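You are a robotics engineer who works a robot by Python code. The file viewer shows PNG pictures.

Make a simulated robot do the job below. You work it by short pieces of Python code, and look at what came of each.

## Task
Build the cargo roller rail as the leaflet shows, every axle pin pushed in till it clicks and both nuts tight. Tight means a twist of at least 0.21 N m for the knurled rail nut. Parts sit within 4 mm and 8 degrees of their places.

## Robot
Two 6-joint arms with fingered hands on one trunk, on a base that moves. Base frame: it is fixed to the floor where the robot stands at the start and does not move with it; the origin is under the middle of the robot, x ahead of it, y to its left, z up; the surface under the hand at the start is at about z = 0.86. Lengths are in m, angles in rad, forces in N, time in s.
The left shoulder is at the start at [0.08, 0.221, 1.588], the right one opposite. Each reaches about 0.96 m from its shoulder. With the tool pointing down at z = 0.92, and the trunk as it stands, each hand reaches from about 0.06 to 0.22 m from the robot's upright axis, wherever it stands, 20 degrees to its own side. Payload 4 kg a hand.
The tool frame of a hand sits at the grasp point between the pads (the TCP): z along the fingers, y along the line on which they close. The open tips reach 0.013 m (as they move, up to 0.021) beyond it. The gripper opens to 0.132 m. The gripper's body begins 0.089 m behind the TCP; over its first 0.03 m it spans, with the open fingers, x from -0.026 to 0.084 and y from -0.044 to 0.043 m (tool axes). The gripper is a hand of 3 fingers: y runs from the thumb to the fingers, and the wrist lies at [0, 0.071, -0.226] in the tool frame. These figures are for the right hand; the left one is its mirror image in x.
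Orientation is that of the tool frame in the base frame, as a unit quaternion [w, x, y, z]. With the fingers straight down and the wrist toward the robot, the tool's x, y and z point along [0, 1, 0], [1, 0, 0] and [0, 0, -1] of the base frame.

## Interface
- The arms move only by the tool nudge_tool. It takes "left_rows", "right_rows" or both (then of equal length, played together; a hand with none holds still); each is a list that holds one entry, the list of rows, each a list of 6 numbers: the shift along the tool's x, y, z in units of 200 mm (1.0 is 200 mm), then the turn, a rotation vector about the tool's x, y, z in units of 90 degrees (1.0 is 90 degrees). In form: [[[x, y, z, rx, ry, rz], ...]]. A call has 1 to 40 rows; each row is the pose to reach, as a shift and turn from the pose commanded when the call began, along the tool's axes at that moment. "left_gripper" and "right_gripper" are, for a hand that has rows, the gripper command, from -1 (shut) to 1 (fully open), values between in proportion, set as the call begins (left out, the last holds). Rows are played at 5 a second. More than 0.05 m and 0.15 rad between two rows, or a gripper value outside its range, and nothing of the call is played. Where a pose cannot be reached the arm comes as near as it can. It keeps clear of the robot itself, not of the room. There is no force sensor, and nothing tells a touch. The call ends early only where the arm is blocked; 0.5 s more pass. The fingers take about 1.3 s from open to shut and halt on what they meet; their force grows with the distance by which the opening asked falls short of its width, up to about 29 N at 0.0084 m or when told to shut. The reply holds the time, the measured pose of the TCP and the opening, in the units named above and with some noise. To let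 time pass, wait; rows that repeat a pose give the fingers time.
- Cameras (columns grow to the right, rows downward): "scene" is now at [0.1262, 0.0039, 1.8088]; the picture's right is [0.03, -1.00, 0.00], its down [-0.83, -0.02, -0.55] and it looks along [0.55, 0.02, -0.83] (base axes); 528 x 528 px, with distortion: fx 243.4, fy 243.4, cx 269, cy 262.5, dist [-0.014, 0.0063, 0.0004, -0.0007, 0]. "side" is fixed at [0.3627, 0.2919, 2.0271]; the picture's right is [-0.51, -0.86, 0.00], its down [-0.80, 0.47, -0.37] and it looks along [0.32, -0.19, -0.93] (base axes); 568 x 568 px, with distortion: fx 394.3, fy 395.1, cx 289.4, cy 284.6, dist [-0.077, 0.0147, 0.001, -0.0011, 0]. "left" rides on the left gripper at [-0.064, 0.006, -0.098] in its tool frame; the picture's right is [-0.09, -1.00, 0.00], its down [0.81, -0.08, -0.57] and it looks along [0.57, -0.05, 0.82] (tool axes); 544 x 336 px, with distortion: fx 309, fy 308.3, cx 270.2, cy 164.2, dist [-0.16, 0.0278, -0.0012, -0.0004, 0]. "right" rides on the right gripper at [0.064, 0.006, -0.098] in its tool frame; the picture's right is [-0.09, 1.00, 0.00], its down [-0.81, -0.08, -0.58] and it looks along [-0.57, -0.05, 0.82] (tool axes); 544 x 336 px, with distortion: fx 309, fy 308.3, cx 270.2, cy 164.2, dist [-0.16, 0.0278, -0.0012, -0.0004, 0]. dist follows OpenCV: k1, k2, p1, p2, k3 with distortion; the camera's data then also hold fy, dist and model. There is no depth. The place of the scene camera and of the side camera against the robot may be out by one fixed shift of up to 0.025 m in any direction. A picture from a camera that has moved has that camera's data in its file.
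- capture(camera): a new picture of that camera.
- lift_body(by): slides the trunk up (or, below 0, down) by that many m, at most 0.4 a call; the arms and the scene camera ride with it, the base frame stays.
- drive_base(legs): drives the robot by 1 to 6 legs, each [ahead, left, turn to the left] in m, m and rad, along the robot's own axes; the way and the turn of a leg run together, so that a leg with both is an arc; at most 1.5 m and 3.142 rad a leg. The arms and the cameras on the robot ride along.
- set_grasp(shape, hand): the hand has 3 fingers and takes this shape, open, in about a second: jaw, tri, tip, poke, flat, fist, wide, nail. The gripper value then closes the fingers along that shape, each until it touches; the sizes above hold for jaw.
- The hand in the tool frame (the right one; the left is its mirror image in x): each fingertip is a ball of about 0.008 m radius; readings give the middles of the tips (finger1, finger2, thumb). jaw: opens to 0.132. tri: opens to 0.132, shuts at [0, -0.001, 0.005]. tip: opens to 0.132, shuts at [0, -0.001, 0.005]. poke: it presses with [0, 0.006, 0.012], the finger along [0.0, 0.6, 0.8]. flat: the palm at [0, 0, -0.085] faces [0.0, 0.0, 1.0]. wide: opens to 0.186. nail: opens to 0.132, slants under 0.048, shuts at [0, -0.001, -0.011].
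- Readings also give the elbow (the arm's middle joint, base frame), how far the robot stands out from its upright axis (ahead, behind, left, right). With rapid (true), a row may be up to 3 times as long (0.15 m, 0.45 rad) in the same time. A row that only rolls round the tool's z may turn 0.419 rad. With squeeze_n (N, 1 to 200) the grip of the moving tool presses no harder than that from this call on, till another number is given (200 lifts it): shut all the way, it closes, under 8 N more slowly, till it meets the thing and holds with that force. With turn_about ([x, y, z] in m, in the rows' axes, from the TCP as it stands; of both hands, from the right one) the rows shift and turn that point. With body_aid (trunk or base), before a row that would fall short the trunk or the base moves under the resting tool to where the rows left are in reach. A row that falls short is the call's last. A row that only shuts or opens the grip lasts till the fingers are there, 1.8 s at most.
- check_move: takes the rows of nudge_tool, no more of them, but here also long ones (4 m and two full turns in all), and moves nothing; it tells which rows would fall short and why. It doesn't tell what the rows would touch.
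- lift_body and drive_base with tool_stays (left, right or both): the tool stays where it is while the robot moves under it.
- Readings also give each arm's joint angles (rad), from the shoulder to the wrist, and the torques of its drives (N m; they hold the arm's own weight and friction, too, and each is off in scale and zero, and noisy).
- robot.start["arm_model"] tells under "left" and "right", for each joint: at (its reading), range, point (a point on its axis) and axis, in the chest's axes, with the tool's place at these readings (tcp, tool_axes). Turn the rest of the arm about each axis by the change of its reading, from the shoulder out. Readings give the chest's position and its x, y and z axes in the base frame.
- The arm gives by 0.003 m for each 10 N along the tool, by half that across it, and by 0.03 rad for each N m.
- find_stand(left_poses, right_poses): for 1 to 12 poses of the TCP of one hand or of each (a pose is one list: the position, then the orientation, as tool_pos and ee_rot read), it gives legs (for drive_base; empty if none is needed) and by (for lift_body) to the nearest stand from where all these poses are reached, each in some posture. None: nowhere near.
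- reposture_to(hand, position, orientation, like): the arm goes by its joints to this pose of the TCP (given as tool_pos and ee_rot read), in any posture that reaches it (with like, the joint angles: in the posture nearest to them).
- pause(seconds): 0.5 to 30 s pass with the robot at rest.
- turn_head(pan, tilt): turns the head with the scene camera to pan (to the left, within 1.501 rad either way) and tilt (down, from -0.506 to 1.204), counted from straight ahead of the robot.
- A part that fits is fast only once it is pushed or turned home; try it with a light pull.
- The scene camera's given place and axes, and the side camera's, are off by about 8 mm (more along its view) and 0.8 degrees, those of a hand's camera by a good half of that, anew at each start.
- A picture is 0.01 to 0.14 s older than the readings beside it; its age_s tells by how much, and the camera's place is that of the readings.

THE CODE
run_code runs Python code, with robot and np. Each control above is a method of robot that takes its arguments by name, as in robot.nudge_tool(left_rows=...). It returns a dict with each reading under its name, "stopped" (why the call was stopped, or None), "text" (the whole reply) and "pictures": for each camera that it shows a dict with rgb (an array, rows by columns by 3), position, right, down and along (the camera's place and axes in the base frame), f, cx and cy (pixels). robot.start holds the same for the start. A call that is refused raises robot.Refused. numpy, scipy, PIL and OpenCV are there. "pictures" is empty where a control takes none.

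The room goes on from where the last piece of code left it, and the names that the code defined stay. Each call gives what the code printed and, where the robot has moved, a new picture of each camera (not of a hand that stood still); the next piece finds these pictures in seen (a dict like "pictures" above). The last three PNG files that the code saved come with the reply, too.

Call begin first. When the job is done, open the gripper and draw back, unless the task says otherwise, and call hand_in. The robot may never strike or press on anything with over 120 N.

Request:
begin()

```text
The code runs in /workdir/runs/start0.
clock: 0.0
left_tool_pos: [0.444, 0.5933, 0.9849]
left_ee_rot: [0.0, 0.707, 0.708, 0.0]
left_grip_width: 0.1318
left_shape: jaw
left_fingertips: [[-0.0115, 0.0746, 0.0053], [0.0112, 0.0744, 0.0054], [-0.0003, -0.0743, 0.0041]]
left_joint angles: [0.714, 0.567, 0.0, 0.885, -0.473, -1.97, -0.784]
left_joint torques: [-0.66, 18.02, 0.07, 5.23, -0.34, -0.58, 0.06]
left_elbow: [0.2543, 0.3737, 1.2908]
right_tool_pos: [0.6029, -0.3151, 0.9856]
right_ee_rot: [0.0, 0.707, 0.707, 0.0]
right_grip_width: 0.1321
right_shape: jaw
right_fingertips: [[0.0123, 0.0745, 0.0051], [-0.0124, 0.074, 0.0048], [-0.0002, -0.0753, 0.004]]
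right_joint angles: [0.159, 0.719, 0.0, 0.614, -0.113, -2.021, -0.173]
right_joint torques: [-0.06, 19.16, 0.03, 6.13, -0.13, -0.69, 0.11]
right_elbow: [0.3515, -0.2671, 1.3309]
trunk travel left (down, up): [-0.84, 0.0]
robot x, y, heading: [-0.0033, 0.0032, -0.001]
stands out: [0.734, 0.29, 0.649, 0.36]
chest position: [0.005, -0.0002, 1.5874]
chest axes: [[1.0, 0.0, -0.0031], [0.0, 1.0, -0.0007], [0.0031, 0.0007, 1.0]]
head pan, tilt: [0.028, 0.981]
at 0 s; pictures: scene, right, left, side
```

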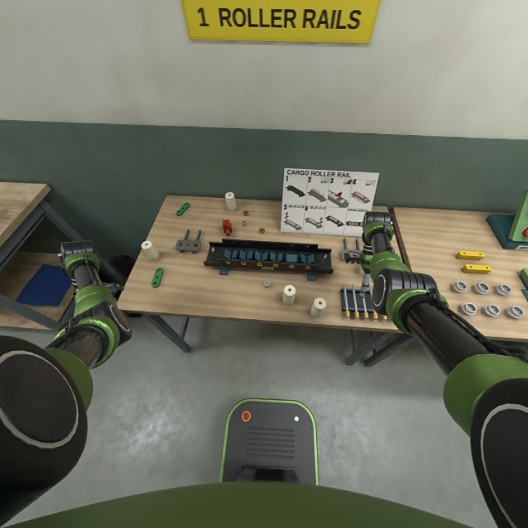

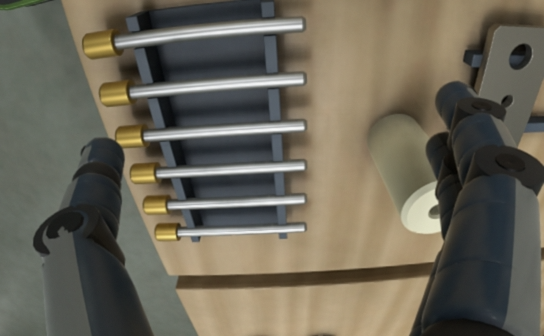

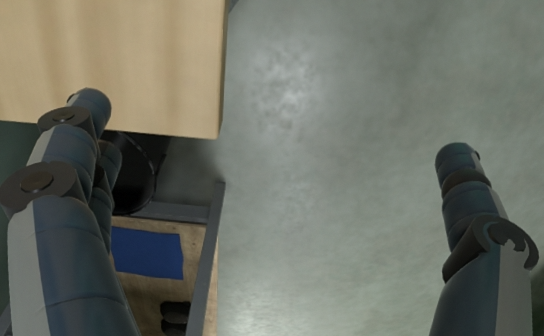

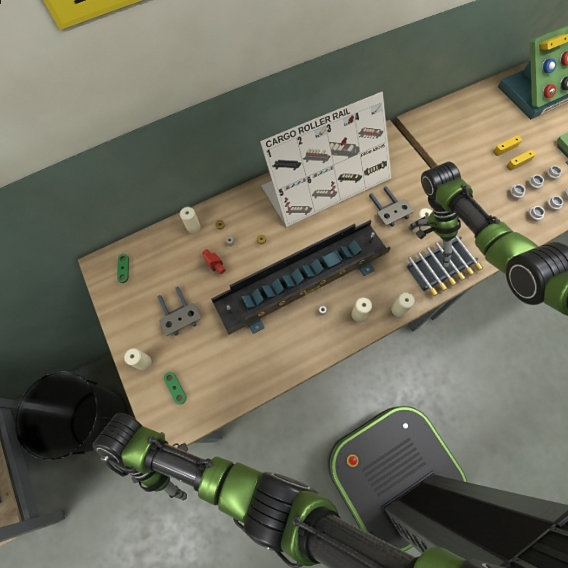

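```python
from PIL import Image
import cv2, json
s=robot.start
print(s.keys())
for k,v in s.items():
    if k not in('pictures','text'): print(k,v)
for c,p in s['pictures'].items():
    print(c,{k:v for k,v in p.items() if k!='rgb'})
def crop(p,box,scale,name):
    rgb=p['rgb'] if isinstance(p,dict) else p
    im=Image.fromarray(rgb).crop(box)
    im=im.resize((int(im.width*scale),int(im.height*scale)),Image.LANCZOS)
    im.save(name)
crop(s['pictures']['side'],(250,80,400,240),6,'a.png')
crop(s['pictures']['side'],(90,170,500,420),3,'b.png')
crop(s['pictures']['scene'],(120,150,420,340),4,'c.png')
```

```text
dict_keys(['stopped', 'text', 'clock', 'left_tool_pos', 'left_ee_rot', 'left_grip_width', 'left_shape', 'left_fingertips', 'left_joint angles', 'left_joint torques', 'left_elbow', 'right_tool_pos', 'right_ee_rot', 'right_grip_width', 'right_shape', 'right_fingertips', 'right_joint angles', 'right_joint torques', 'right_elbow', 'trunk travel left (down, up)', 'robot x, y, heading', 'stands out', 'chest position', 'chest axes', 'head pan, tilt', 'pictures', 'arm_model'])
stopped None
clock 0.0
left_tool_pos [0.444, 0.5933, 0.9849]
left_ee_rot [0.0, 0.707, 0.708, 0.0]
left_grip_width 0.1318
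left_shape jaw
left_fingertips [[-0.0115, 0.0746, 0.0053], [0.0112, 0.0744, 0.0054], [-0.0003, -0.0743, 0.0041]]
left_joint angles [0.714, 0.567, 0.0, 0.885, -0.473, -1.97, -0.784]
left_joint torques [-0.66, 18.02, 0.07, 5.23, -0.34, -0.58, 0.06]
left_elbow [0.2543, 0.3737, 1.2908]
right_tool_pos [0.6029, -0.3151, 0.9856]
right_ee_rot [0.0, 0.707, 0.707, 0.0]
right_grip_width 0.1321
right_shape jaw
right_fingertips [[0.0123, 0.0745, 0.0051], [-0.0124, 0.074, 0.0048], [-0.0002, -0.0753, 0.004]]
right_joint angles [0.159, 0.719, 0.0, 0.614, -0.113, -2.021, -0.173]
right_joint torques [-0.06, 19.16, 0.03, 6.13, -0.13, -0.69, 0.11]
right_elbow [0.3515, -0.2671, 1.3309]
trunk travel left (down, up) [-0.84, 0.0]
robot x, y, heading [-0.0033, 0.0032, -0.001]
stands out [0.734, 0.29, 0.649, 0.36]
chest position [0.005, -0.0002, 1.5874]
chest axes [[1.0, 0.0, -0.0031], [0.0, 1.0, -0.0007], [0.0031, 0.0007, 1.0]]
head pan, tilt [0.028, 0.981]
arm_model {'left': {'at': [0.71384, 0.56688, 0.0, 0.88401, -0.47316, -1.97083, -0.7833], 'range': [[-1.8675, 1.8675], [-1.15192, 2.16421], [0.0, 0.0], [0.03491, 2.56563], [-2.86234, 2.86234], [-2.00713, 2.00713], [-3.00197, 3.00197]], 'point': [[0.0747, 0.2196, 0.1041], [0.075, 0.2197, 0.0005], [0.121, 0.2593, -0.0942], [0.2524, 0.3727, -0.2947], [0.3312, 0.4409, -0.3452], [0.5059, 0.5921, -0.3723], [0.4611, 0.5921, -0.4262]], 'axis': [[-0.0031, -0.0007, 1.0], [0.6547, -0.7559, 0.0015], [0.0, 0.0, 0.0], [0.6547, -0.7559, 0.0015], [-0.7508, -0.6501, 0.1167], [0.543, -0.7081, -0.4513], [0.6387, -0.0005, 0.7694]], 'slides': [False, False, False, False, False, False, False], 'tcp': [0.4363, 0.5922, -0.5983], 'tool_axes': [[-0.0001, 1.0, 0.0007], [1.0, 0.0001, 0.0053], [0.0053, 0.0007, -1.0]]}, 'right': {'at': [0.1597, 0.71855, 0.0, 0.6147, -0.11345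, -2.02161, -0.17261], 'range': [[-1.8675, 1.8675], [-1.15192, 2.16421], [0.0, 0.0], [0.03491, 2.56563], [-2.86234, 2.86234], [-2.00713, 2.00713], [-3.00197, 3.00197]], 'point': [[0.0747, -0.2221, 0.1038], [0.075, -0.222, 0.0002], [0.1484, -0.2337, -0.0843], [0.3477, -0.2656, -0.2563], [0.4441, -0.281, -0.3186], [0.6675, -0.3169, -0.3727], [0.6227, -0.3169, -0.4265]], 'axis': [[0.0031, 0.0007, -1.0], [-0.159, -0.9873, -0.0012], [0.0, 0.0, 0.0], [-0.159, -0.9873, -0.0012], [0.9603, -0.1543, -0.2324], [-0.132, -0.9853, 0.1088], [-0.6397, 0.0008, -0.7686]], 'slides': [False, False, False, False, False, False, False], 'tcp': [0.5977, -0.3167, -0.5986], 'tool_axes': [[0.0, 1.0, 0.001], [1.0, 0.0, 0.0041], [0.0041, 0.001, -1.0]]}}
scene {'position': array([0.1262, 0.0039, 1.8088]), 'right': array([ 2.860e-02, -9.996e-01,  6.000e-04]), 'down': array([-0.8324, -0.0242, -0.5536]), 'along': array([ 0.5534,  0.0153, -0.8328]), 'f': 243.4, 'cx': 269.0, 'cy': 262.5, 'fy': 243.4, 'dist': array([-0.014 ,  0.0063,  0.0004, -0.0007,  0.    ]), 'model': 'radial', 'age_s': 0.13}
right {'position': array([ 0.611 , -0.2508,  1.0827]), 'right': array([ 0.9955, -0.0947, -0.0028]), 'down': array([-0.0758, -0.814 ,  0.5759]), 'along': array([-0.0568, -0.5731, -0.8175]), 'f': 309.0, 'cx': 270.2, 'cy': 164.2, 'fy': 308.3, 'dist': array([-0.16  ,  0.0278, -0.0012, -0.0004,  0.    ]), 'model': 'radial', 'age_s': 0.12}
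left {'position': array([0.4473, 0.531 , 1.0832]), 'right': array([-0.9957, -0.0929,  0.0018]), 'down': array([-0.075 ,  0.8148,  0.575 ]), 'along': array([-0.0549,  0.5723, -0.8182]), 'f': 309.0, 'cx': 270.2, 'cy': 164.2, 'fy': 308.3, 'dist': array([-0.16  ,  0.0278, -0.0012, -0.0004,  0.    ]), 'model': 'radial', 'age_s': 0.134}
side {'position': array([0.3627, 0.2919, 2.0271]), 'right': array([-0.5106, -0.8598,  0.    ]), 'down': array([-0.7984,  0.4741, -0.3712]), 'along': array([ 0.3192, -0.1895, -0.9285]), 'f': 394.3, 'cx': 289.4, 'cy': 284.6, 'fy': 395.1, 'dist': array([-0.077 ,  0.0147,  0.001 , -0.0011,  0.    ]), 'model': 'radial', 'age_s': 0.123}
at 0 s; pictures: a.png, b.png, c.png
```

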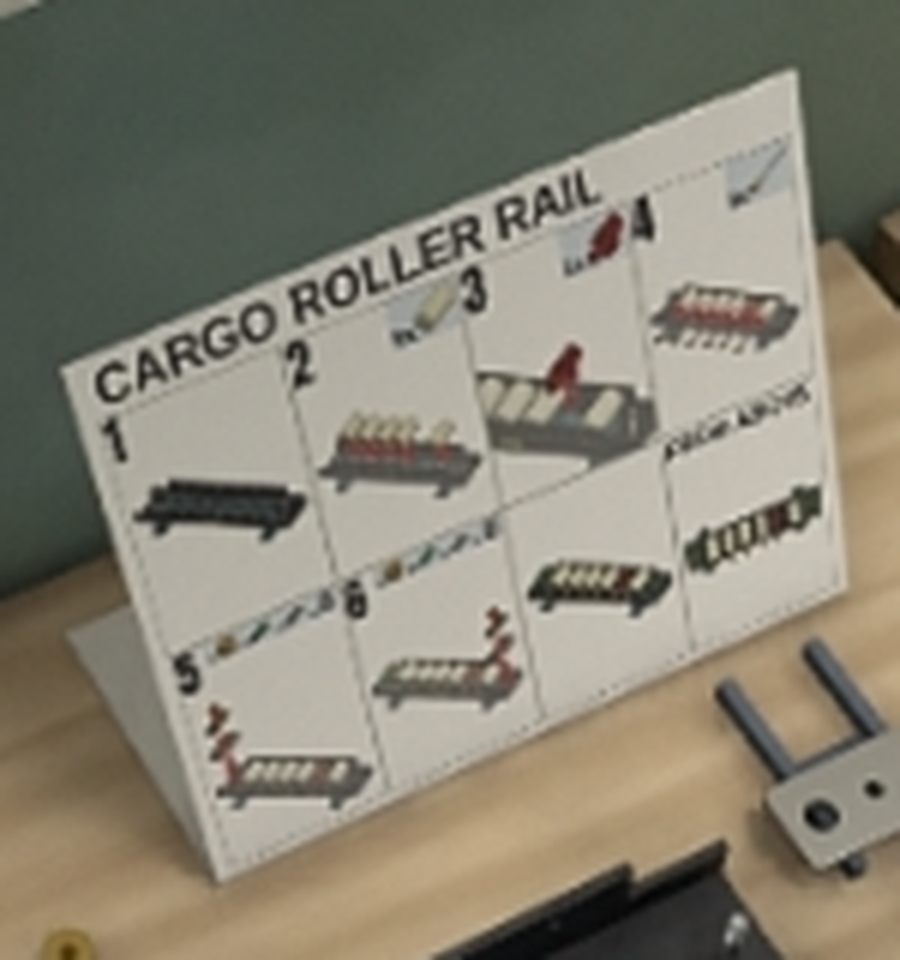

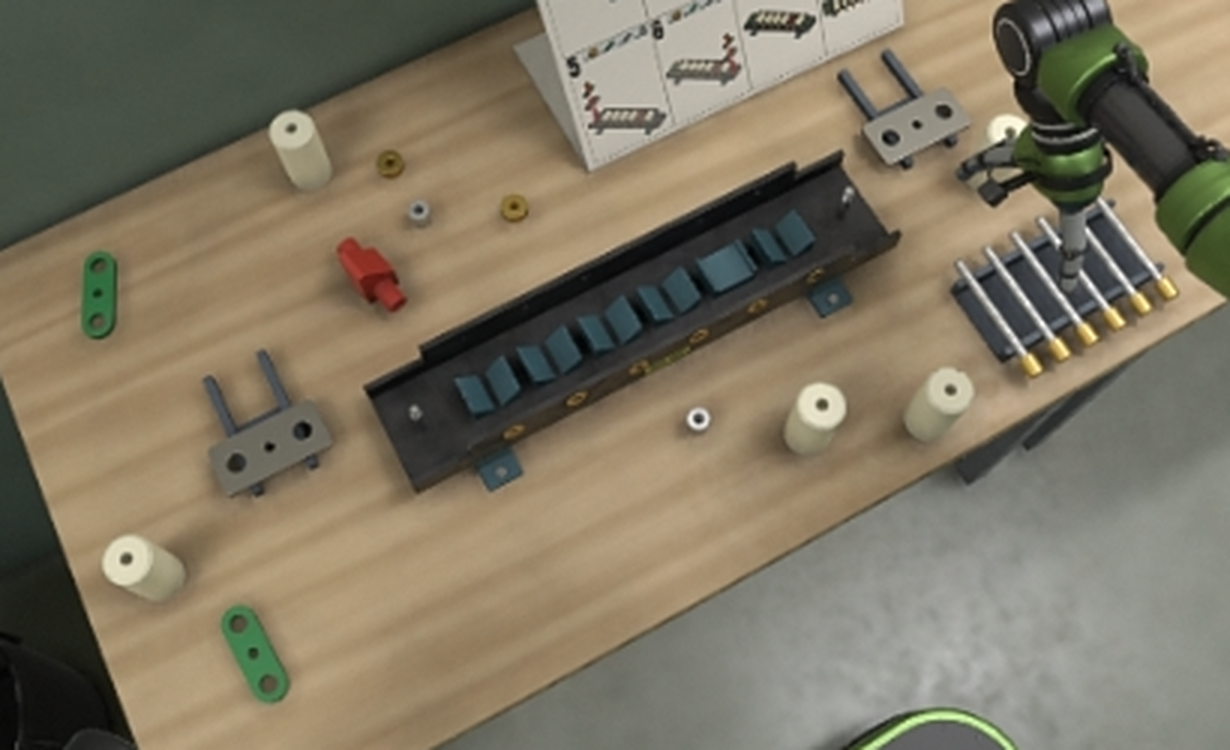

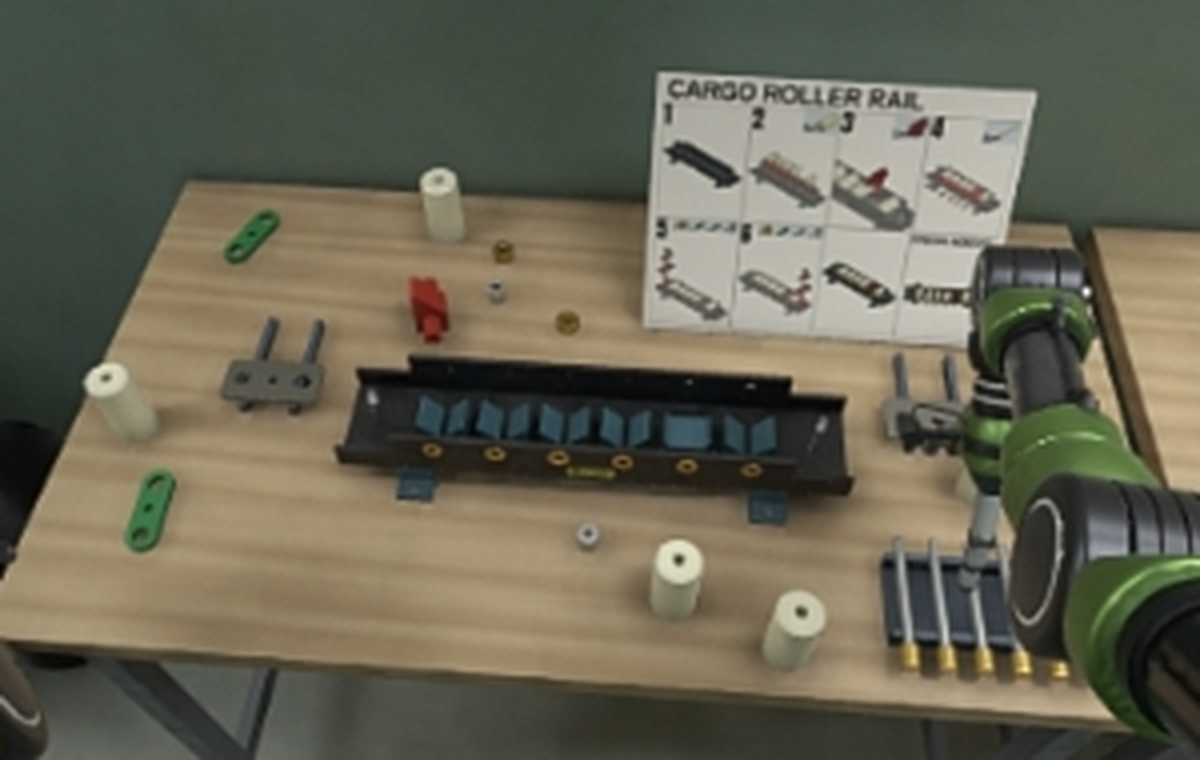

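```python
from scipy.spatial.transform import Rotation as Rot
from scipy.optimize import least_squares
import time
np.set_printoptions(precision=4,suppress=True,linewidth=160)
def q2R(q): return Rot.from_quat([q[1],q[2],q[3],q[0]]).as_matrix()
def R2q(R):
    x,y,z,w=Rot.from_matrix(R).as_quat(); return [float(w),float(x),float(y),float(z)]
def Kof(p): return np.array([[p['f'],0,p['cx']],[0,p['fy'],p['cy']],[0,0,1.]])
def Rc(p):
    M=np.array([p['right'],p['down'],p['along']],float).T
    u,_,vt=np.linalg.svd(M); return u@vt
def ray(p,uv):
    n=cv2.undistortPointsIter(np.array(uv,float).reshape(-1,1,2),Kof(p),np.array(p['dist'],float),None,None,(3,50,1e-9)).reshape(-1,2)
    d=np.c_[n,np.ones(len(n))]@Rc(p).T
    d/=np.linalg.norm(d,axis=1)[:,None]
    return d if np.ndim(uv)>1 else d[0]
def onz(p,uv,z):
    d=ray(p,uv); o=np.array(p['position'])
    if d.ndim==1: return o+d*(z-o[2])/d[2]
    return o+d*((z-o[2])/d[:,2])[:,None]
def proj(p,X):
    X=np.atleast_2d(np.array(X,float))
    c=(X-np.array(p['position']))@Rc(p)
    uv,_=cv2.projectPoints(c,np.zeros(3),np.zeros(3),Kof(p),np.array(p['dist'],float))
    return uv.reshape(-1,2)
def tri(obs):
    A=np.zeros((3,3));b=np.zeros(3)
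    for p,uv in obs:
        d=ray(p,uv);M=np.eye(3)-np.outer(d,d);A+=M;b+=M@np.array(p['position'])
    X=np.linalg.solve(A,b)
    return X,[np.round(proj(p,X)[0]-np.array(uv),1) for p,uv in obs]
P0=robot.start['pictures']
sc=P0['scene'];sd=P0['side']
B=lambda x,y:(90+x/3-.5,170+y/3-.5)
C=lambda x,y:(120+x/4-.5,150+y/4-.5)
pts={'rollerA top':((291,128),(439,178)),'rollerB top':((126,559),(106,379)),'rollerC top':((822,404),(679,560)),'rollerD top':((952,390),(802,611)),
'nut1':((390,163),(503,250)),'nut2':((514,207),(568,321)),'spacer1':((418,210),(496,287)),'spacer2':((698,418),(588,534)),
'green1':((98,293),(252,236)),'green2':((254,653),(150,510)),'plateL':((270,447),(273,381)),'studL':((415,411),(372,396)),'studR':((849,192),(824,421)),
'hole1':((513,431),(432,450)),'hole6':((815,275),(752,470)),'footL':((502,471),(416,490)),'footR':((831,298),(768,510)),'pin1head':((1031,366),(910,658)),
'leafTL':((0,0),(657,72)),'red':((368,270),(430,300))}
for k,(a,b) in pts.items():
    X,e=tri([(sd,B(*a)),(sc,C(*b))]); print(k,X,e)
for uv in [(657,72),(1037,92),(644,326),(968,345)]:
    print(onz(sc,C(*uv),0.86))
A=lambda x,y:(250+x/6-.5,80+y/6-.5)
print(tri([(sd,A(62,367)),(sc,C(657,72))]),tri([(sd,A(797,68)),(sc,C(1037,92))]),tri([(sd,A(218,882)),(sc,C(644,326))]))
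```

```text
rollerA top [1.0975 0.2314 0.9722] [array([-0.3,  0.9]), array([ 0.4, -0.4])]
rollerB top [0.7621 0.5533 0.9754] [array([-0.3,  1.1]), array([ 0.6, -0.4])]
rollerC top [ 0.5616 -0.0663  0.9781] [array([-0.7,  2.1]), array([ 1.2, -1.1])]
rollerD top [ 0.5092 -0.1784  0.9833] [array([-0.8,  2. ]), array([ 1.2, -1.1])]
nut1 [1.0551 0.152  0.891 ] [array([-0.4,  1.2]), array([ 0.6, -0.5])]
nut2 [0.9381 0.0606 0.8873] [array([-0.5,  1.3]), array([ 0.7, -0.6])]
spacer1 [0.9819 0.1537 0.8991] [array([-0.5,  1.4]), array([ 0.7, -0.6])]
spacer2 [0.6265 0.0237 0.9069] [array([-0.6,  2. ]), array([ 1.1, -1. ])]
green1 [1.0811 0.4936 0.8815] [array([-0.4,  1.1]), array([ 0.5, -0.5])]
green2 [0.6474 0.5026 0.8943] [array([-0.3,  1.4]), array([ 0.8, -0.6])]
plateL [0.8198 0.4024 0.9039] [array([-0.4,  1.2]), array([ 0.6, -0.5])]
studL [0.756  0.263  0.9656] [array([-0.5,  1.5]), array([ 0.8, -0.7])]
studR [ 0.7388 -0.2253  0.9647] [array([-0.8,  1.8]), array([ 1.1, -0.9])]
hole1 [0.6948 0.1917 0.9549] [array([-0.4,  1.5]), array([ 0.8, -0.7])]
hole6 [ 0.683  -0.1469  0.9518] [array([-0.8,  2. ]), array([ 1.1, -1. ])]
footL [0.6826 0.216  0.8938] [array([-0.5,  1.8]), array([ 0.9, -0.8])]
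footR [ 0.6708 -0.1717  0.8905] [array([-0.7,  1.9]), array([ 1.1, -0.9])]
pin1head [ 0.4984 -0.2981  0.9064] [array([-1. ,  2.3]), array([ 1.5, -1.3])]
leafTL [0.5151 0.1578 1.6947] [array([238.4,  51.4]), array([-125.2, -109.2])]
red [0.9373 0.2311 0.9186] [array([-0.2,  0.6]), array([ 0.3, -0.3])]
[ 1.4828 -0.0516  0.86  ]
[ 1.4522 -0.6455  0.86  ]
[ 0.9522 -0.032   0.86  ]
[ 0.9331 -0.4426  0.86  ]
(array([ 1.0899, -0.039 ,  1.139 ]), [array([-0.7,  1.6]), array([ 0.8, -0.8])]) (array([ 1.0762, -0.465 ,  1.1345]), [array([-1.2,  1.9]), array([ 1.3, -1. ])]) (array([ 0.9391, -0.0346,  0.8797]), [array([-0.5,  1.3]), array([ 0.7, -0.6])])
at 0 s; pictures: none, as the robot has not moved
```

```python
AM=robot.start['arm_model']
last=dict(robot.start)
IDX=[0,1,3,4,5,6]
def rotm(a,t):
    x,y,z=a; K=np.array([[0,-z,y],[z,0,-x],[-y,x,0]]); return np.eye(3)+np.sin(t)*K+(1-np.cos(t))*K@K
AMc={}
for h in AM:
    m=AM[h]; ax=np.array(m['axis'],float); 
    for i in IDX: ax[i]/=np.linalg.norm(ax[i])
    T=np.array(m['tool_axes'],float).T; u,_,vt=np.linalg.svd(T)
    AMc[h]=dict(at=np.array(m['at']),pt=np.array(m['point']),ax=ax,tcp=np.array(m['tcp']),T=u@vt,rng=np.array(m['range']))
def chest(r=None):
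    r=r or last
    M=np.array(r['chest axes'],float).T;u,_,vt=np.linalg.svd(M)
    return np.array(r['chest position'],float),u@vt
def fk(h,q,ch=None,full=False):
    m=AMc[h];R=np.eye(3);t=np.zeros(3);pts=[];axs=[]
    cp,cR=ch if ch is not None else chest()
    for i in IDX:
        pts.append(cp+cR@(R@m['pt'][i]+t));axs.append(cR@R@m['ax'][i])
        Ri=rotm(m['ax'][i],q[i]-m['at'][i]);ti=m['pt'][i]-Ri@m['pt'][i]
        t=R@ti+t;R=R@Ri
    p=cp+cR@(R@m['tcp']+t);Rt=cR@R@m['T']
    return (p,Rt,np.array(pts),np.array(axs)) if full else (p,Rt)
def ik(h,p,R,q0,ch=None,it=60):
    q=np.array(q0,float);rng=AMc[h]['rng'];ch=ch if ch is not None else chest()
    for k in range(it):
        pp,RR,pts,axs=fk(h,q,ch,True)
        e=np.r_[p-pp,0.3*Rot.from_matrix(R@RR.T).as_rotvec()]
        if np.linalg.norm(e)<1e-4: break
        J=np.vstack([np.cross(axs,pp-pts).T,0.3*axs.T])
        dq=J.T@np.linalg.solve(J@J.T+1e-4*np.eye(6),e)
        dq*=min(1,0.4/np.abs(dq).max())
        q[IDX]+=dq; q=np.clip(q,rng[:,0],rng[:,1])
    return q,np.linalg.norm(e)
def margin(h,q):
    rng=AMc[h]['rng'];return min(min(q[i]-rng[i,0],rng[i,1]-q[i]) for i in IDX)
def ikall(h,p,R,ch=None,n=12):
    rs=np.random.RandomState(0);rng=AMc[h]['rng'];out=[]
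    for k in range(n):
        q0=np.array([0.1,0.6,0,1.0,0,0,0.]);q0[4:]=rs.uniform(rng[4:,0],rng[4:,1])*0.9
        q,e=ik(h,p,R,q0,ch)
        if e<1e-3 and not any(np.abs(q-o).max()<0.05 for o in out): out.append(q)
    return out
def Rz(a): return rotm([0,0,1],np.radians(a))
def Ry(a): return rotm([0,1,0],np.radians(a))
def Rx(a): return rotm([1,0,0],np.radians(a))
RD=np.array([[0,1,0],[1,0,0],[0,0,-1.]]).T
for h in('left','right'):
    print(fk(h,last[h+'_joint angles']),last[h+'_tool_pos'])
for dz in (0,-0.15,-0.3):
  ch=(np.array([0.005,0,1.5874+dz]),np.eye(3))
  for yaw in (0,45,90,135,180,-135,-90,-45):
    s=ikall('right',np.array([0.7,-0.15,0.95]),Rz(yaw)@RD,ch)
    print(dz,yaw,[np.round(q,2).tolist() for q in s])
```

```text
(array([0.4398, 0.5919, 0.9876]), array([[ 0.0006,  1.    ,  0.0037],
       [ 1.    , -0.0006,  0.0006],
       [ 0.0006,  0.0037, -1.    ]])) [0.444, 0.5933, 0.9849]
(array([ 0.6011, -0.3168,  0.9872]), array([[-0.001 ,  1.    ,  0.0014],
       [ 1.    ,  0.001 ,  0.0009],
       [ 0.0009,  0.0014, -1.    ]])) [0.6029, -0.3151, 0.9856]
0 0 []
0 45 []
0 90 []
0 135 [[-0.21, 0.72, 0.0, 0.5, 2.41, 0.93, 1.36], [-0.21, 0.72, 0.0, 0.5, -0.74, -0.93, -1.78]]
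0 180 []
0 -135 [[-0.04, 0.63, 0.0, 0.65, 0.63, -0.84, 2.07], [-0.04, 0.63, 0.0, 0.65, -2.52, 0.84, -1.07]]
0 -90 []
0 -45 []
-0.15 0 []
-0.15 45 []
-0.15 90 [[-0.23, 0.79, 0.0, 0.82, 2.45, 1.75, 1.72], [-0.23, 0.79, 0.0, 0.82, -0.69, -1.74, -1.42]]
-0.15 135 [[-0.21, 0.59, 0.0, 1.18, 2.56, 1.37, 1.0], [-0.21, 0.59, 0.0, 1.18, -0.58, -1.37, -2.14]]
-0.15 180 [[-0.13, 0.5, 0.0, 1.32, -0.09, -1.13, -3.0]]
-0.15 -135 [[-0.04, 0.55, 0.0, 1.24, 0.47, -1.27, 2.38], [-0.04, 0.55, 0.0, 1.24, -2.67, 1.27, -0.77]]
-0.15 -90 [[-0.0, 0.72, 0.0, 0.95, 0.7, -1.64, 1.63], [-0.0, 0.72, 0.0, 0.95, -2.44, 1.64, -1.51]]
-0.15 -45 [[-0.03, 1.03, 0.0, 0.34, 0.51, -1.86, 0.84], [-0.03, 1.04, 0.0, 0.33, -2.63, 1.85, -2.3]]
-0.3 0 []
-0.3 45 []
-0.3 90 []
-0.3 135 [[-0.21, 0.7, 0.0, 1.42, 2.57, 1.68, 0.8], [-0.21, 0.7, 0.0, 1.42, -0.57, -1.68, -2.34]]
-0.3 180 []
-0.3 -135 [[-0.04, 0.67, 0.0, 1.48, 0.45, -1.6, 2.54], [-0.04, 0.67, 0.0, 1.48, -2.69, 1.6, -0.6]]
-0.3 -90 [[-0.0, 0.8, 0.0, 1.23, 0.75, -1.92, 1.88], [-0.0, 0.8, 0.0, 1.23, -2.39, 1.92, -1.26]]
-0.3 -45 []
at 0 s; pictures: none, as the robot has not moved
```

```python
cmd={}
def meas(h,r=None):
    r=r or last
    return np.array(r[h+'_tool_pos'],float),q2R(r[h+'_ee_rot'])
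def sync(h=None):
    for k in ([h] if h else ['left','right']): cmd[k]=meas(k)
sync()
def upd(r):
    global last
    last={**last,**r}; return r
def joints(h): return np.array(last[h+'_joint angles'],float)
def interp(a,b,step=0.04,astep=0.13):
    d=np.linalg.norm(b[0]-a[0]);rv=Rot.from_matrix(a[1].T@b[1]).as_rotvec()
    n=max(1,int(np.ceil(d/step-1e-9)),int(np.ceil(np.linalg.norm(rv)/astep-1e-9)))
    return [(a[0]+(b[0]-a[0])*k/n,a[1]@Rot.from_rotvec(rv*k/n).as_matrix()) for k in range(1,n+1)]
def torows(base,poses):
    return [np.r_[base[1].T@(p-base[0])/0.2,Rot.from_matrix(base[1].T@R).as_rotvec()/(np.pi/2)].tolist() for p,R in poses]
def status(h):
    p,R=meas(h);c=cmd[h]
    print(h,'t=%.0f'%last['clock'],'pos',p,'err mm',np.round((p-c[0])*1000,1),'rot err deg',np.round(np.degrees(Rot.from_matrix(R@c[1].T).as_rotvec()),1),'w',last[h+'_grip_width'],'q',np.round(joints(h),2))
def play(h,poses,grip=None,quiet=False,**kw):
    for i in range(0,len(poses),40):
        seg=poses[i:i+40]
        a={h+'_rows':[torows(cmd[h],seg)]}
        if grip is not None: a[h+'_gripper']=float(grip)
        r=upd(robot.nudge_tool(**a,**kw))
        cmd[h]=seg[-1]
        if r['stopped']:
            print('STOPPED',r['stopped']); status(h); sync(h); return False
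    if not quiet: status(h)
    return True
def path(h,wps,step=0.04,astep=0.13):
    a=cmd[h];out=[]
    for b in wps:
        b=(np.array(b[0],float),b[1] if b[1] is not None else a[1]); out+=interp(a,b,step,astep);a=b
    return out
def feas(h,poses,q=None,ch=None):
    q=joints(h) if q is None else q;mm=9;me=0
    for p,R in poses:
        q,e=ik(h,p,R,q,ch);mm=min(mm,margin(h,q));me=max(me,e)
    return me,mm,q
def goto(h,p,R=None,grip=None,step=0.04,astep=0.13,quiet=False,force=False,**kw):
    ps=path(h,[(p,R)],step,astep)
    me,mm,q=feas(h,ps)
    if me>0.002 and not force: raise Exception('not feasible %.4f %s'%(me,q))
    return play(h,ps,grip,quiet,**kw)
def jpath(h,q1,p=None,R=None):
    q0=np.clip(joints(h),AMc[h]['rng'][:,0]+.002,AMc[h]['rng'][:,1]-.002);q0[2]=0
    n=2
    while True:
        ps=[fk(h,q0+(q1-q0)*k/n) for k in range(0,n+1)]
        f0=ps[0]; off=cmd[h][0]-f0[0]
        ps=[(pp+off*(1-k/n),RR) for k,(pp,RR) in enumerate(ps)]
        ps[0]=cmd[h]
        if p is not None: ps[-1]=(np.array(p,float),R)
        ok=all(np.linalg.norm(a[0]-b[0])<0.045 and np.linalg.norm(Rot.from_matrix(a[1].T@b[1]).as_rotvec())<0.14 for a,b in zip(ps,ps[1:])) and np.abs(q1-q0).max()/n<0.2
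        if ok or n>200: return ps[1:]
        n+=1
def cap(c):
    r=robot.capture(camera=c); upd({k:v for k,v in r.items() if k!='pictures'}); return r['pictures'][c]
def save(p,name,scale=2,rot=0,box=None):
    im=Image.fromarray(p['rgb'] if isinstance(p,dict) else p)
    if box: im=im.crop(box)
    im=im.resize((int(im.width*scale),int(im.height*scale)),Image.BICUBIC)
    if rot: im=im.rotate(rot,expand=True)
    im.save(name)
# camera in tool frame
CT={}
for h in('left','right'):
    p,R=meas(h);c=P0[h]
    CT[h]=(R.T@(c['position']-p),R.T@Rc(c)); print(h,CT[h])
def tool_for_cam(h,target,dist,R):
    cR=R@CT[h][1]; cpos=np.array(target)-dist*cR[:,2]
    return cpos-R@CT[h][0]
for dz in (0,-0.1):
  ch=(np.array([0.005,0,1.5874+dz]),np.eye(3))
  for tilt in (15,25,35):
    R=Ry(-tilt)@Rz(90)@RD
    for y in(-0.14,-0.35):
        p=tool_for_cam('right',[1.0,y,1.02],0.24,R)
        print(dz,tilt,p,[np.round(q,2).tolist() for q in ikall('right',p,R,ch)])
print(robot.capture(camera='right').keys())
```

```text
left (array([-0.0623,  0.0032, -0.0983]), array([[-0.0915,  0.8149,  0.5724],
       [-0.9958, -0.0738, -0.0541],
       [-0.0018, -0.5749,  0.8182]]))
right (array([ 0.0643,  0.0081, -0.0971]), array([[-0.0947, -0.814 , -0.5731],
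       [ 0.9955, -0.0758, -0.0568],
       [ 0.0028, -0.5759,  0.8175]]))
0 15 [ 0.9036 -0.1345  1.0968] []
0 15 [ 0.9036 -0.3445  1.0968] []
0 25 [ 0.8917 -0.1345  1.0789] []
0 25 [ 0.8917 -0.3445  1.0789] []
0 35 [ 0.8832 -0.1345  1.0592] []
0 35 [ 0.8832 -0.3445  1.0592] []
-0.1 15 [ 0.9036 -0.1345  1.0968] []
-0.1 15 [ 0.9036 -0.3445  1.0968] []
-0.1 25 [ 0.8917 -0.1345  1.0789] []
-0.1 25 [ 0.8917 -0.3445  1.0789] []
-0.1 35 [ 0.8832 -0.1345  1.0592] []
-0.1 35 [ 0.8832 -0.3445  1.0592] [[0.08, 1.04, 0.0, 0.39, 2.31, 0.96, 2.05], [0.08, 1.04, 0.0, 0.39, -0.83, -0.96, -1.09]]
dict_keys(['stopped', 'text', 'taken', 'pictures'])
at 0 s; pictures: none, as the robot has not moved
```

```python
def cap(c):
    r=robot.capture(camera=c); return r['pictures'][c]
def showpath(ps):
    for p,R in ps[::max(1,len(ps)//8)]+[ps[-1]]: print(p,'z',R[:,2],'y',R[:,1])
for h,sg in(('right',1),('left',-1)):
    p=np.array([0.55,-0.38*sg,1.25]);R=Ry(-25)@Rz(110*sg)@RD
    s=ikall(h,p,R);print(h,s)
    q1=min(s,key=lambda q:np.abs(q-joints(h)).sum())
    ps=jpath(h,q1,p,R);print(len(ps));showpath(ps)
    print(robot.check_move(**{h+'_rows':[torows(cmd[h],ps)]})['text'])
print(onz(sc,(270,400),0.2),onz(sc,(270,400),0.3),tri([(sc,(246,416)),(sd,(352,461))]))
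```

```text
right [array([0.2538, 0.1674, 0.    , 2.2079, 2.6707, 1.548 , 0.9247]), array([ 0.2534,  0.1672,  0.    ,  2.2081, -0.471 , -1.5479, -2.2168])]
18
[ 0.6183 -0.3152  0.9918] z [ 0.0923  0.04   -0.9949] y [0.991  0.0933 0.0957]
[ 0.6427 -0.3156  1.0102] z [ 0.2181  0.1181 -0.9688] y [0.9298 0.2766 0.243 ]
[ 0.6576 -0.3169  1.0348] z [ 0.3086  0.1863 -0.9328] y [0.8136 0.4564 0.3603]
[ 0.6627 -0.3196  1.0635] z [ 0.366   0.2382 -0.8996] y [0.6525 0.6236 0.4305]
[ 0.6587 -0.3244  1.0945] z [ 0.3965  0.2675 -0.8782] y [0.4618 0.7687 0.4426]
[ 0.6463 -0.3317  1.1269] z [ 0.4091  0.2682 -0.8722] y [0.2595 0.8822 0.3929]
[ 0.6265 -0.342   1.1602] z [ 0.4127  0.2356 -0.8798] y [0.0636 0.9561 0.2859]
[ 0.6003 -0.3552  1.1946] z [ 0.4148  0.1674 -0.8944] y [-0.1107  0.9849  0.133 ]
[ 0.5682 -0.3712  1.2309] z [ 0.4193  0.064  -0.9056] y [-0.2528  0.9663 -0.0488]
[ 0.55 -0.38  1.25] z [ 0.4226  0.     -0.9063] y [-0.31    0.9397 -0.1445]
every row is in reach
right fingertips at the last pose, as now bent (base frame): [[0.518, -0.315, 1.231], [0.539, -0.307, 1.24], [0.574, -0.451, 1.258]]
left [array([0.2604, 0.1684, 0.    , 2.2066, 2.6759, 1.5456, 0.9209]), array([ 0.2606,  0.1687,  0.    ,  2.2062, -0.4657, -1.5454, -2.2208])]
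15
[0.4669 0.5841 0.9957] z [ 0.0673 -0.0079 -0.9977] y [ 0.9906 -0.1187  0.0678]
[0.4877 0.5732 1.0082] z [ 0.1239 -0.0197 -0.9921] y [ 0.9631 -0.2381  0.125 ]
[0.5065 0.5609 1.0221] z [ 0.1733 -0.0338 -0.9843] y [ 0.918  -0.3565  0.1739]
[0.5229 0.5472 1.0373] z [ 0.2154 -0.0489 -0.9753] y [ 0.856  -0.4711  0.2127]
[0.5369 0.5326 1.0536] z [ 0.2504 -0.0639 -0.966 ] y [ 0.7787 -0.5796  0.2402]
[0.5485 0.5171 1.0707] z [ 0.279  -0.0775 -0.9571] y [ 0.6878 -0.6795  0.2555]
[0.5576 0.5011 1.0886] z [ 0.302  -0.0885 -0.9492] y [ 0.5855 -0.7685  0.258 ]
[0.5643 0.4848 1.1072] z [ 0.3204 -0.0958 -0.9424] y [ 0.4745 -0.8448  0.2472]
[0.5686 0.4684 1.1262] z [ 0.3354 -0.0987 -0.9369] y [ 0.3574 -0.9068  0.2235]
[0.5706 0.4523 1.1458] z [ 0.3482 -0.0964 -0.9324] y [ 0.2372 -0.9533  0.1871]
[0.5705 0.4364 1.1658] z [ 0.3602 -0.0884 -0.9287] y [ 0.1169 -0.9834  0.139 ]
[0.5682 0.4212 1.1862] z [ 0.3726 -0.0747 -0.925 ] y [-0.0006 -0.9968  0.0802]
[0.564  0.4066 1.207 ] z [ 0.3865 -0.0551 -0.9206] y [-0.1126 -0.9936  0.0123]
[0.5579 0.3928 1.2283] z [ 0.4029 -0.0301 -0.9147] y [-0.2164 -0.9742 -0.0633]
[0.55 0.38 1.25] z [ 0.4226  0.     -0.9063] y [-0.31   -0.9397 -0.1445]
[0.55 0.38 1.25] z [ 0.4226  0.     -0.9063] y [-0.31   -0.9397 -0.1445]
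every row is in reach
left fingertips at the last pose, as now bent (base frame): [[0.516, 0.314, 1.232], [0.536, 0.306, 1.241], [0.572, 0.45, 1.259]]
[0.2409 0.0001 0.2   ] [0.2338 0.0003 0.3   ] (array([0.1615, 0.1191, 0.3176]), [array([ 0.8, -1.2]), array([-0.1,  1.8])])
at 0 s; pictures: scene, side
```

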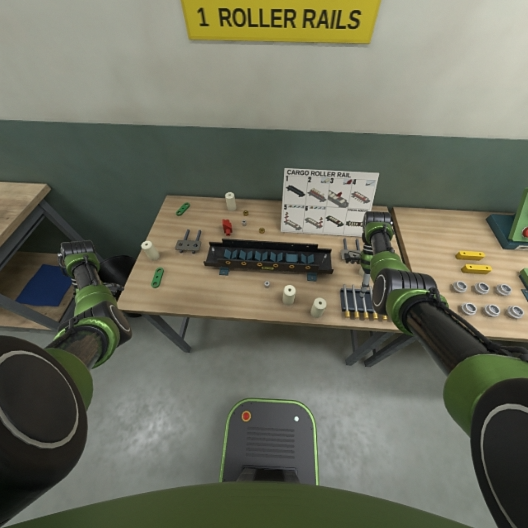

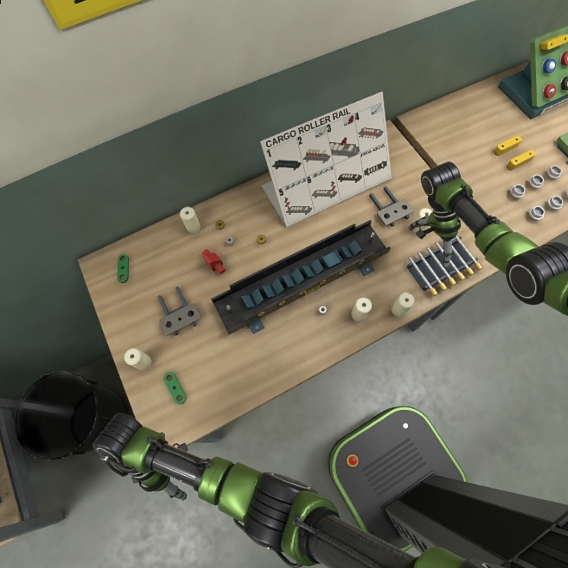

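```python
def gotoj(h,p,R,qref=None,grip=None,zmin=None):
    s=ikall(h,np.array(p,float),R)
    if not s: raise Exception('no ik')
    qref=joints(h) if qref is None else qref
    q1=min(s,key=lambda q:np.abs(q-qref).sum())
    ps=jpath(h,q1,p,R)
    if zmin and min(a[0][2] for a in ps)<zmin: raise Exception('too low')
    return play(h,ps,grip)
for h,sg in(('right',1),('left',-1)):
    gotoj(h,[0.55,-0.38*sg,1.25],Ry(-25)@Rz(110*sg)@RD)
print(last['text'])
```

```text
right t=5 pos [ 0.547  -0.3791  1.2509] err mm [-3.   0.9  0.9] rot err deg [0.1 0.2 0.1] w 0.1321 q [ 0.27  0.16  0.    2.22 -0.46 -1.55 -2.23]
left t=9 pos [0.5482 0.379  1.2514] err mm [-1.8 -1.   1.4] rot err deg [-0.   0.  -0.1] w 0.1318 q [ 0.26  0.16  0.    2.23 -0.47 -1.56 -2.22]
clock: 9.0
left_tool_pos: [0.5482, 0.379, 1.2514]
left_ee_rot: [-0.037, 0.961, -0.17, 0.213]
left_grip_width: 0.1318
left_shape: jaw
left_fingertips: [[-0.0115, 0.0746, 0.0053], [0.0112, 0.0744, 0.0054], [-0.0003, -0.0743, 0.0041]]
left_joint angles: [0.257, 0.161, 0.0, 2.227, -0.468, -1.557, -2.224]
left_joint torques: [-0.55, 10.43, -0.12, 5.47, -0.28, 0.31, 0.06]
left_elbow: [0.1745, 0.2484, 1.2219]
right_tool_pos: [0.5465, -0.3817, 1.2489]
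right_ee_rot: [0.212, -0.17, 0.962, -0.035]
right_grip_width: 0.1321
right_shape: jaw
right_fingertips: [[0.0123, 0.0745, 0.0051], [-0.0124, 0.074, 0.0048], [-0.0002, -0.0753, 0.004]]
right_joint angles: [0.267, 0.159, 0.0, 2.224, -0.457, -1.553, -2.229]
right_joint torques: [-0.02, 10.25, 0.11, 5.88, -0.31, 0.57, 0.16]
right_elbow: [0.1744, -0.2434, 1.2237]
left joints allow a turn about the tool's z of: [0.698, -0.698]
trunk travel left (down, up): [-0.84, 0.0]
robot x, y, heading: [-0.0033, 0.0032, -0.001]
stands out: [0.586, 0.29, 0.463, 0.465]
chest position: [0.0036, 0.0001, 1.5874]
chest axes: [[1.0, 0.0, -0.002], [0.0, 1.0, 0.0001], [0.002, -0.0001, 1.0]]
head pan, tilt: [0.028, 0.981]
at 9 s; pictures: scene, right, left, side
```

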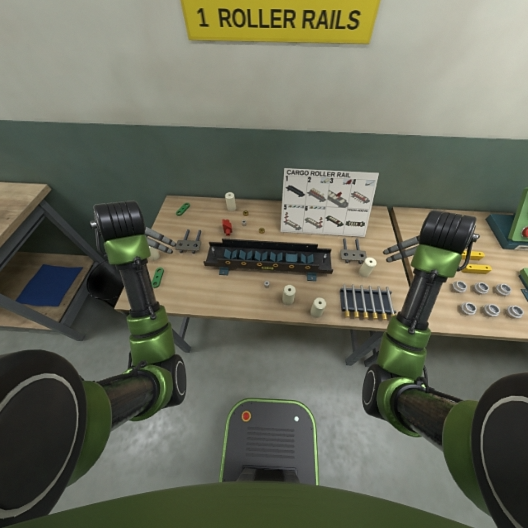

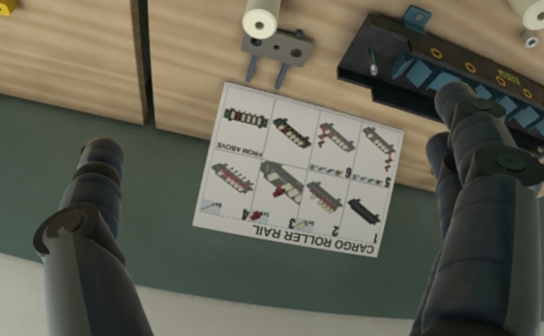

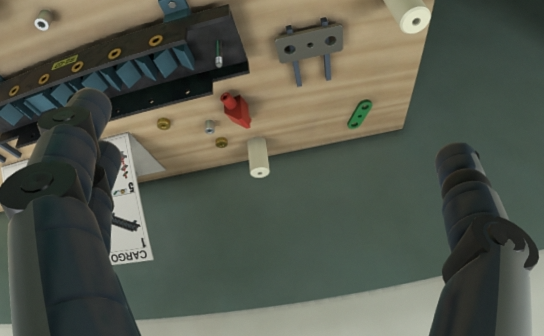

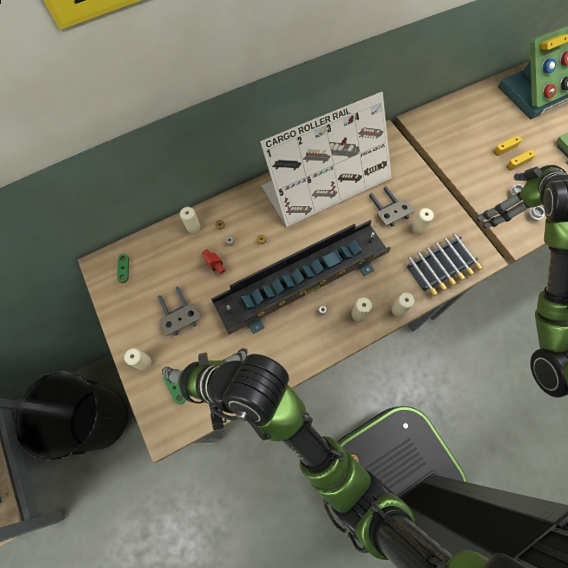

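```python
P1=dict(seen)
r=upd(robot.lift_body(by=-0.1));print(r['stopped'])
r=upd(robot.drive_base(legs=[[0.12,0,0]]));print(r['stopped'],r['robot x, y, heading'],r['chest position']);sync()
E=lambda x,y:(x,y)
c=P1['right']
print(tri([(c,(378,257)),(P1['scene'],C(657,72))]),tri([(c,(193,225)),(P1['scene'],C(1037,92))]),tri([(c,(403,130)),(P1['scene'],C(644,326))]))
R=Ry(-25)@Rz(90)@RD
p=tool_for_cam('right',[1.0,-0.24,1.0],0.36,R);print(p)
goto('right',p,R)
L0=cap('right');save(L0,'a.png',2.5,180)
```

```text
None
None [0.117, -0.0023, -0.004] [0.1202, -0.0001, 1.4875]
(array([ 1.063 , -0.0292,  1.1376]), [array([-4.1,  5.3]), array([-1.6,  3.2])]) (array([ 1.0468, -0.44  ,  1.1374]), [array([-6.2,  4.6]), array([-3. ,  2.4])]) (array([ 0.9151, -0.0299,  0.8858]), [array([-2.3,  4.5]), array([-0.4,  2.2])])
[ 0.7879 -0.2276  1.1187]
right t=15 pos [ 0.7908 -0.2249  1.1198] err mm [2.9 2.7 1.1] rot err deg [-0.4  0.5 -0.3] w 0.1321 q [-0.14  0.44  0.    1.72 -0.78 -1.77 -1.59]
at 15 s; pictures: scene, right, left, side, a.png
```

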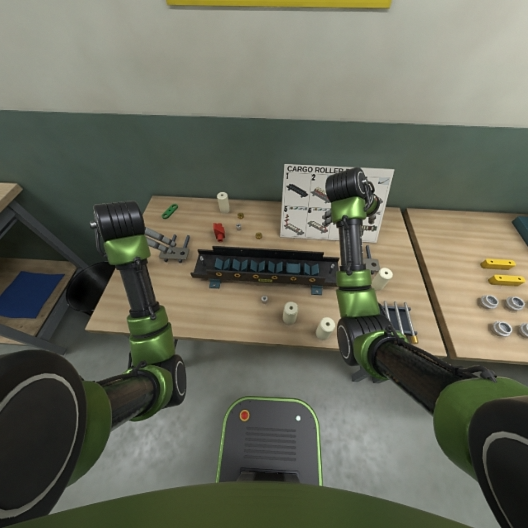

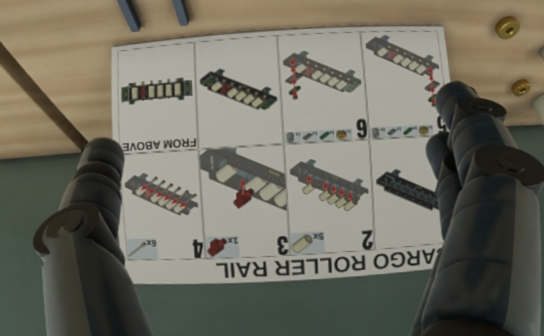

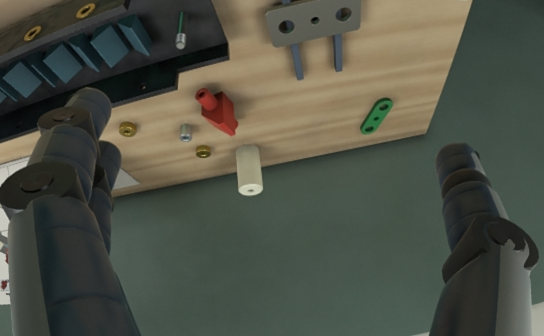

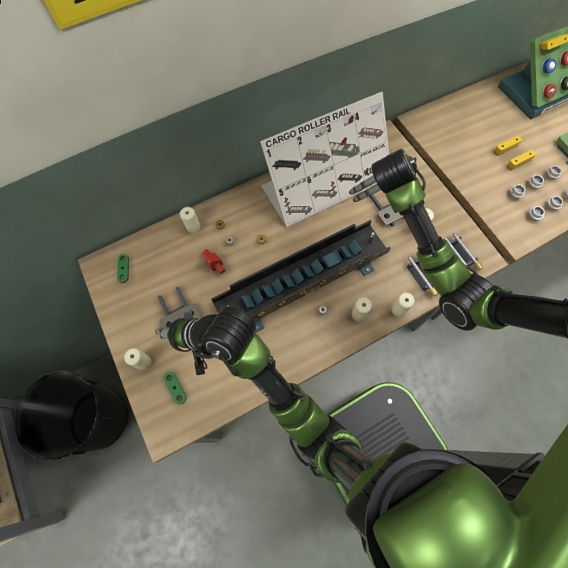

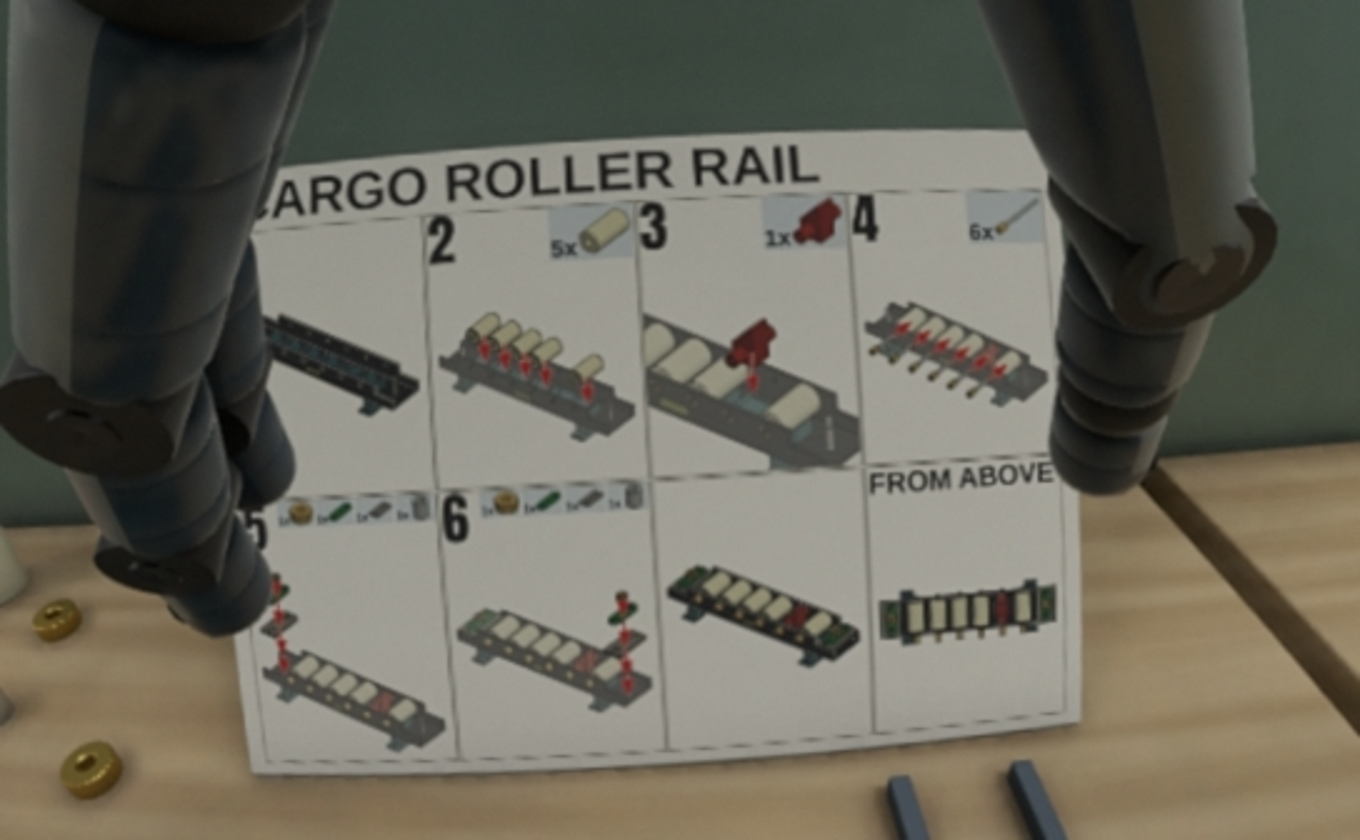

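```python
c=P1['right']
BL=tri([(c,(403,130)),(L0,(443,27))]);BR=tri([(c,(224,82)),(L0,(111,47))]);TR=tri([(c,(193,225)),(L0,(133,284))])
print(BL,BR,TR)
print(tri([(c,(224,82)),(L0,(111,47)),(sd,A(846,587))]),tri([(c,(193,225)),(L0,(133,284)),(sd,A(797,68))]),tri([(c,(403,130)),(L0,(443,27)),(sd,A(218,882))]))
```

```text
(array([ 0.9409, -0.0004,  0.8463]), [array([ 0.1, -0. ]), array([-0.2,  0.1])]) (array([ 0.9145, -0.4297,  0.8634]), [array([ 0.2, -0.3]), array([-0.1,  0.6])]) (array([ 1.0822, -0.4314,  1.1175]), [array([0.1, 1.3]), array([-0.6, -2. ])])
(array([ 0.9114, -0.4355,  0.8789]), [array([-4. ,  3.4]), array([-8.8,  7.5]), array([-3.5,  6.2])]) (array([ 1.0763, -0.4422,  1.1273]), [array([-6.1,  3.9]), array([-11.2,   4.6]), array([-7.5,  6.3])]) (array([ 0.9199, -0.0278,  0.8838]), [array([-2.8,  5.1]), array([-4.5,  4.8]), array([0.7, 5.9])])
at 15 s; pictures: none, as the robot has not moved
```

```python
bl=np.array([0.928,-0.008,0.86]);uu=np.array([-0.014,-0.422,0]);vv=np.array([0.155,-0.004,0.258])
R=Ry(-25)@Rz(88)@RD
LP={}
for nm,(u,v) in {'p3':(0.68,0.66),'p8':(0.76,0.3),'p6':(0.3,0.32),'p2':(0.3,0.66)}.items():
    p=tool_for_cam('right',bl+u*uu+v*vv,0.19,R)
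    goto('right',p,R);LP[nm]=cap('right')
save(LP['p3'],'a.png',2.5,180);save(LP['p8'],'b.png',2.5,180);save(LP['p6'],'c.png',2.5,180)
```

```text
right t=17 pos [ 0.957  -0.2948  1.0635] err mm [ 1.1 -1.4 -0.8] rot err deg [-0.1  0.   0.1] w 0.1321 q [ 0.    0.91  0.    0.73 -0.73 -1.31 -1.31]
right t=18 pos [ 0.9004 -0.3224  0.9711] err mm [ 1.4  3.3 -0.3] rot err deg [0.  0.2 0.1] w 0.1321 q [ 0.05  0.68  0.    0.89 -0.73 -1.22 -1.29]
right t=20 pos [ 0.909  -0.1323  0.9761] err mm [ 0.5 -0.7 -0.4] rot err deg [-0.1  0.2  0.1] w 0.1321 q [-0.26  0.82  0.    0.64 -0.8  -1.36 -0.99]
Traceback (most recent call last):
  File "code9", line 7, in <module>
    goto('right',p,R);LP[nm]=cap('right')
    ~~~~^^^^^^^^^^^^^
  File "code4", line 47, in goto
    if me>0.002 and not force: raise Exception('not feasible %.4f %s'%(me,q))
                               ^^^^^^^^^^^^^^^^^^^^^^^^^^^^^^^^^^^^^^^^^^^^^^
Exception: not feasible 0.0022 [-0.2361  1.174   0.      0.1905 -0.8125 -1.2747 -0.9305]
at 20 s; pictures: scene, right, side
```

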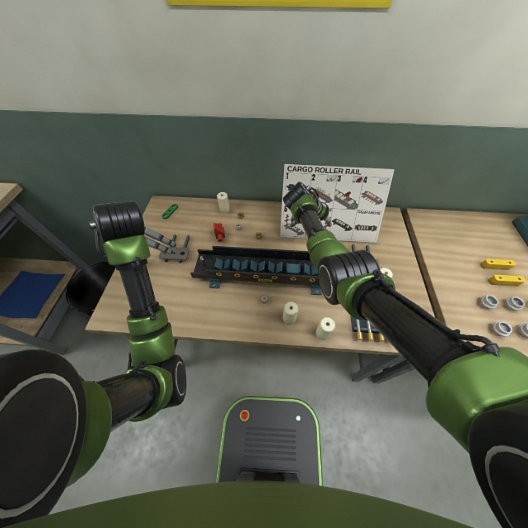

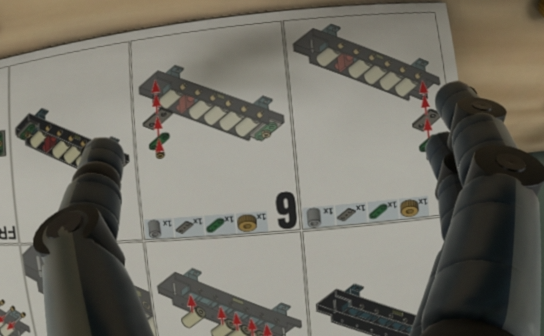

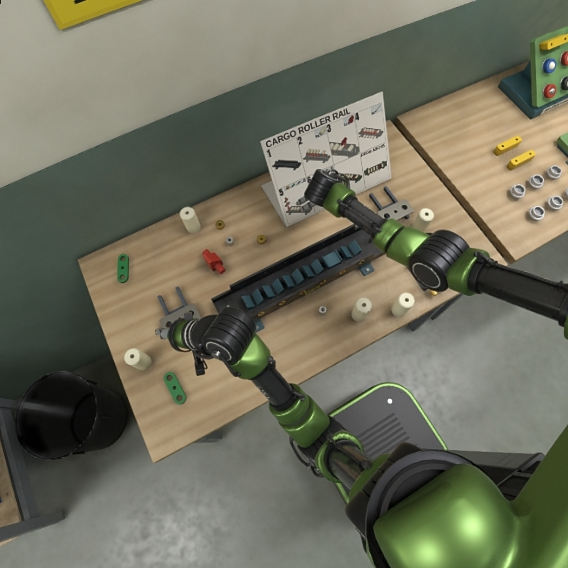

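```python
save(LP['p3'],'a.png',4,180,(90,20,450,300));save(LP['p8'],'b.png',4,180,(90,20,450,300));save(LP['p6'],'c.png',4,180,(120,10,470,260))
```

```text
at 20 s; pictures: a.png, b.png, c.png
```

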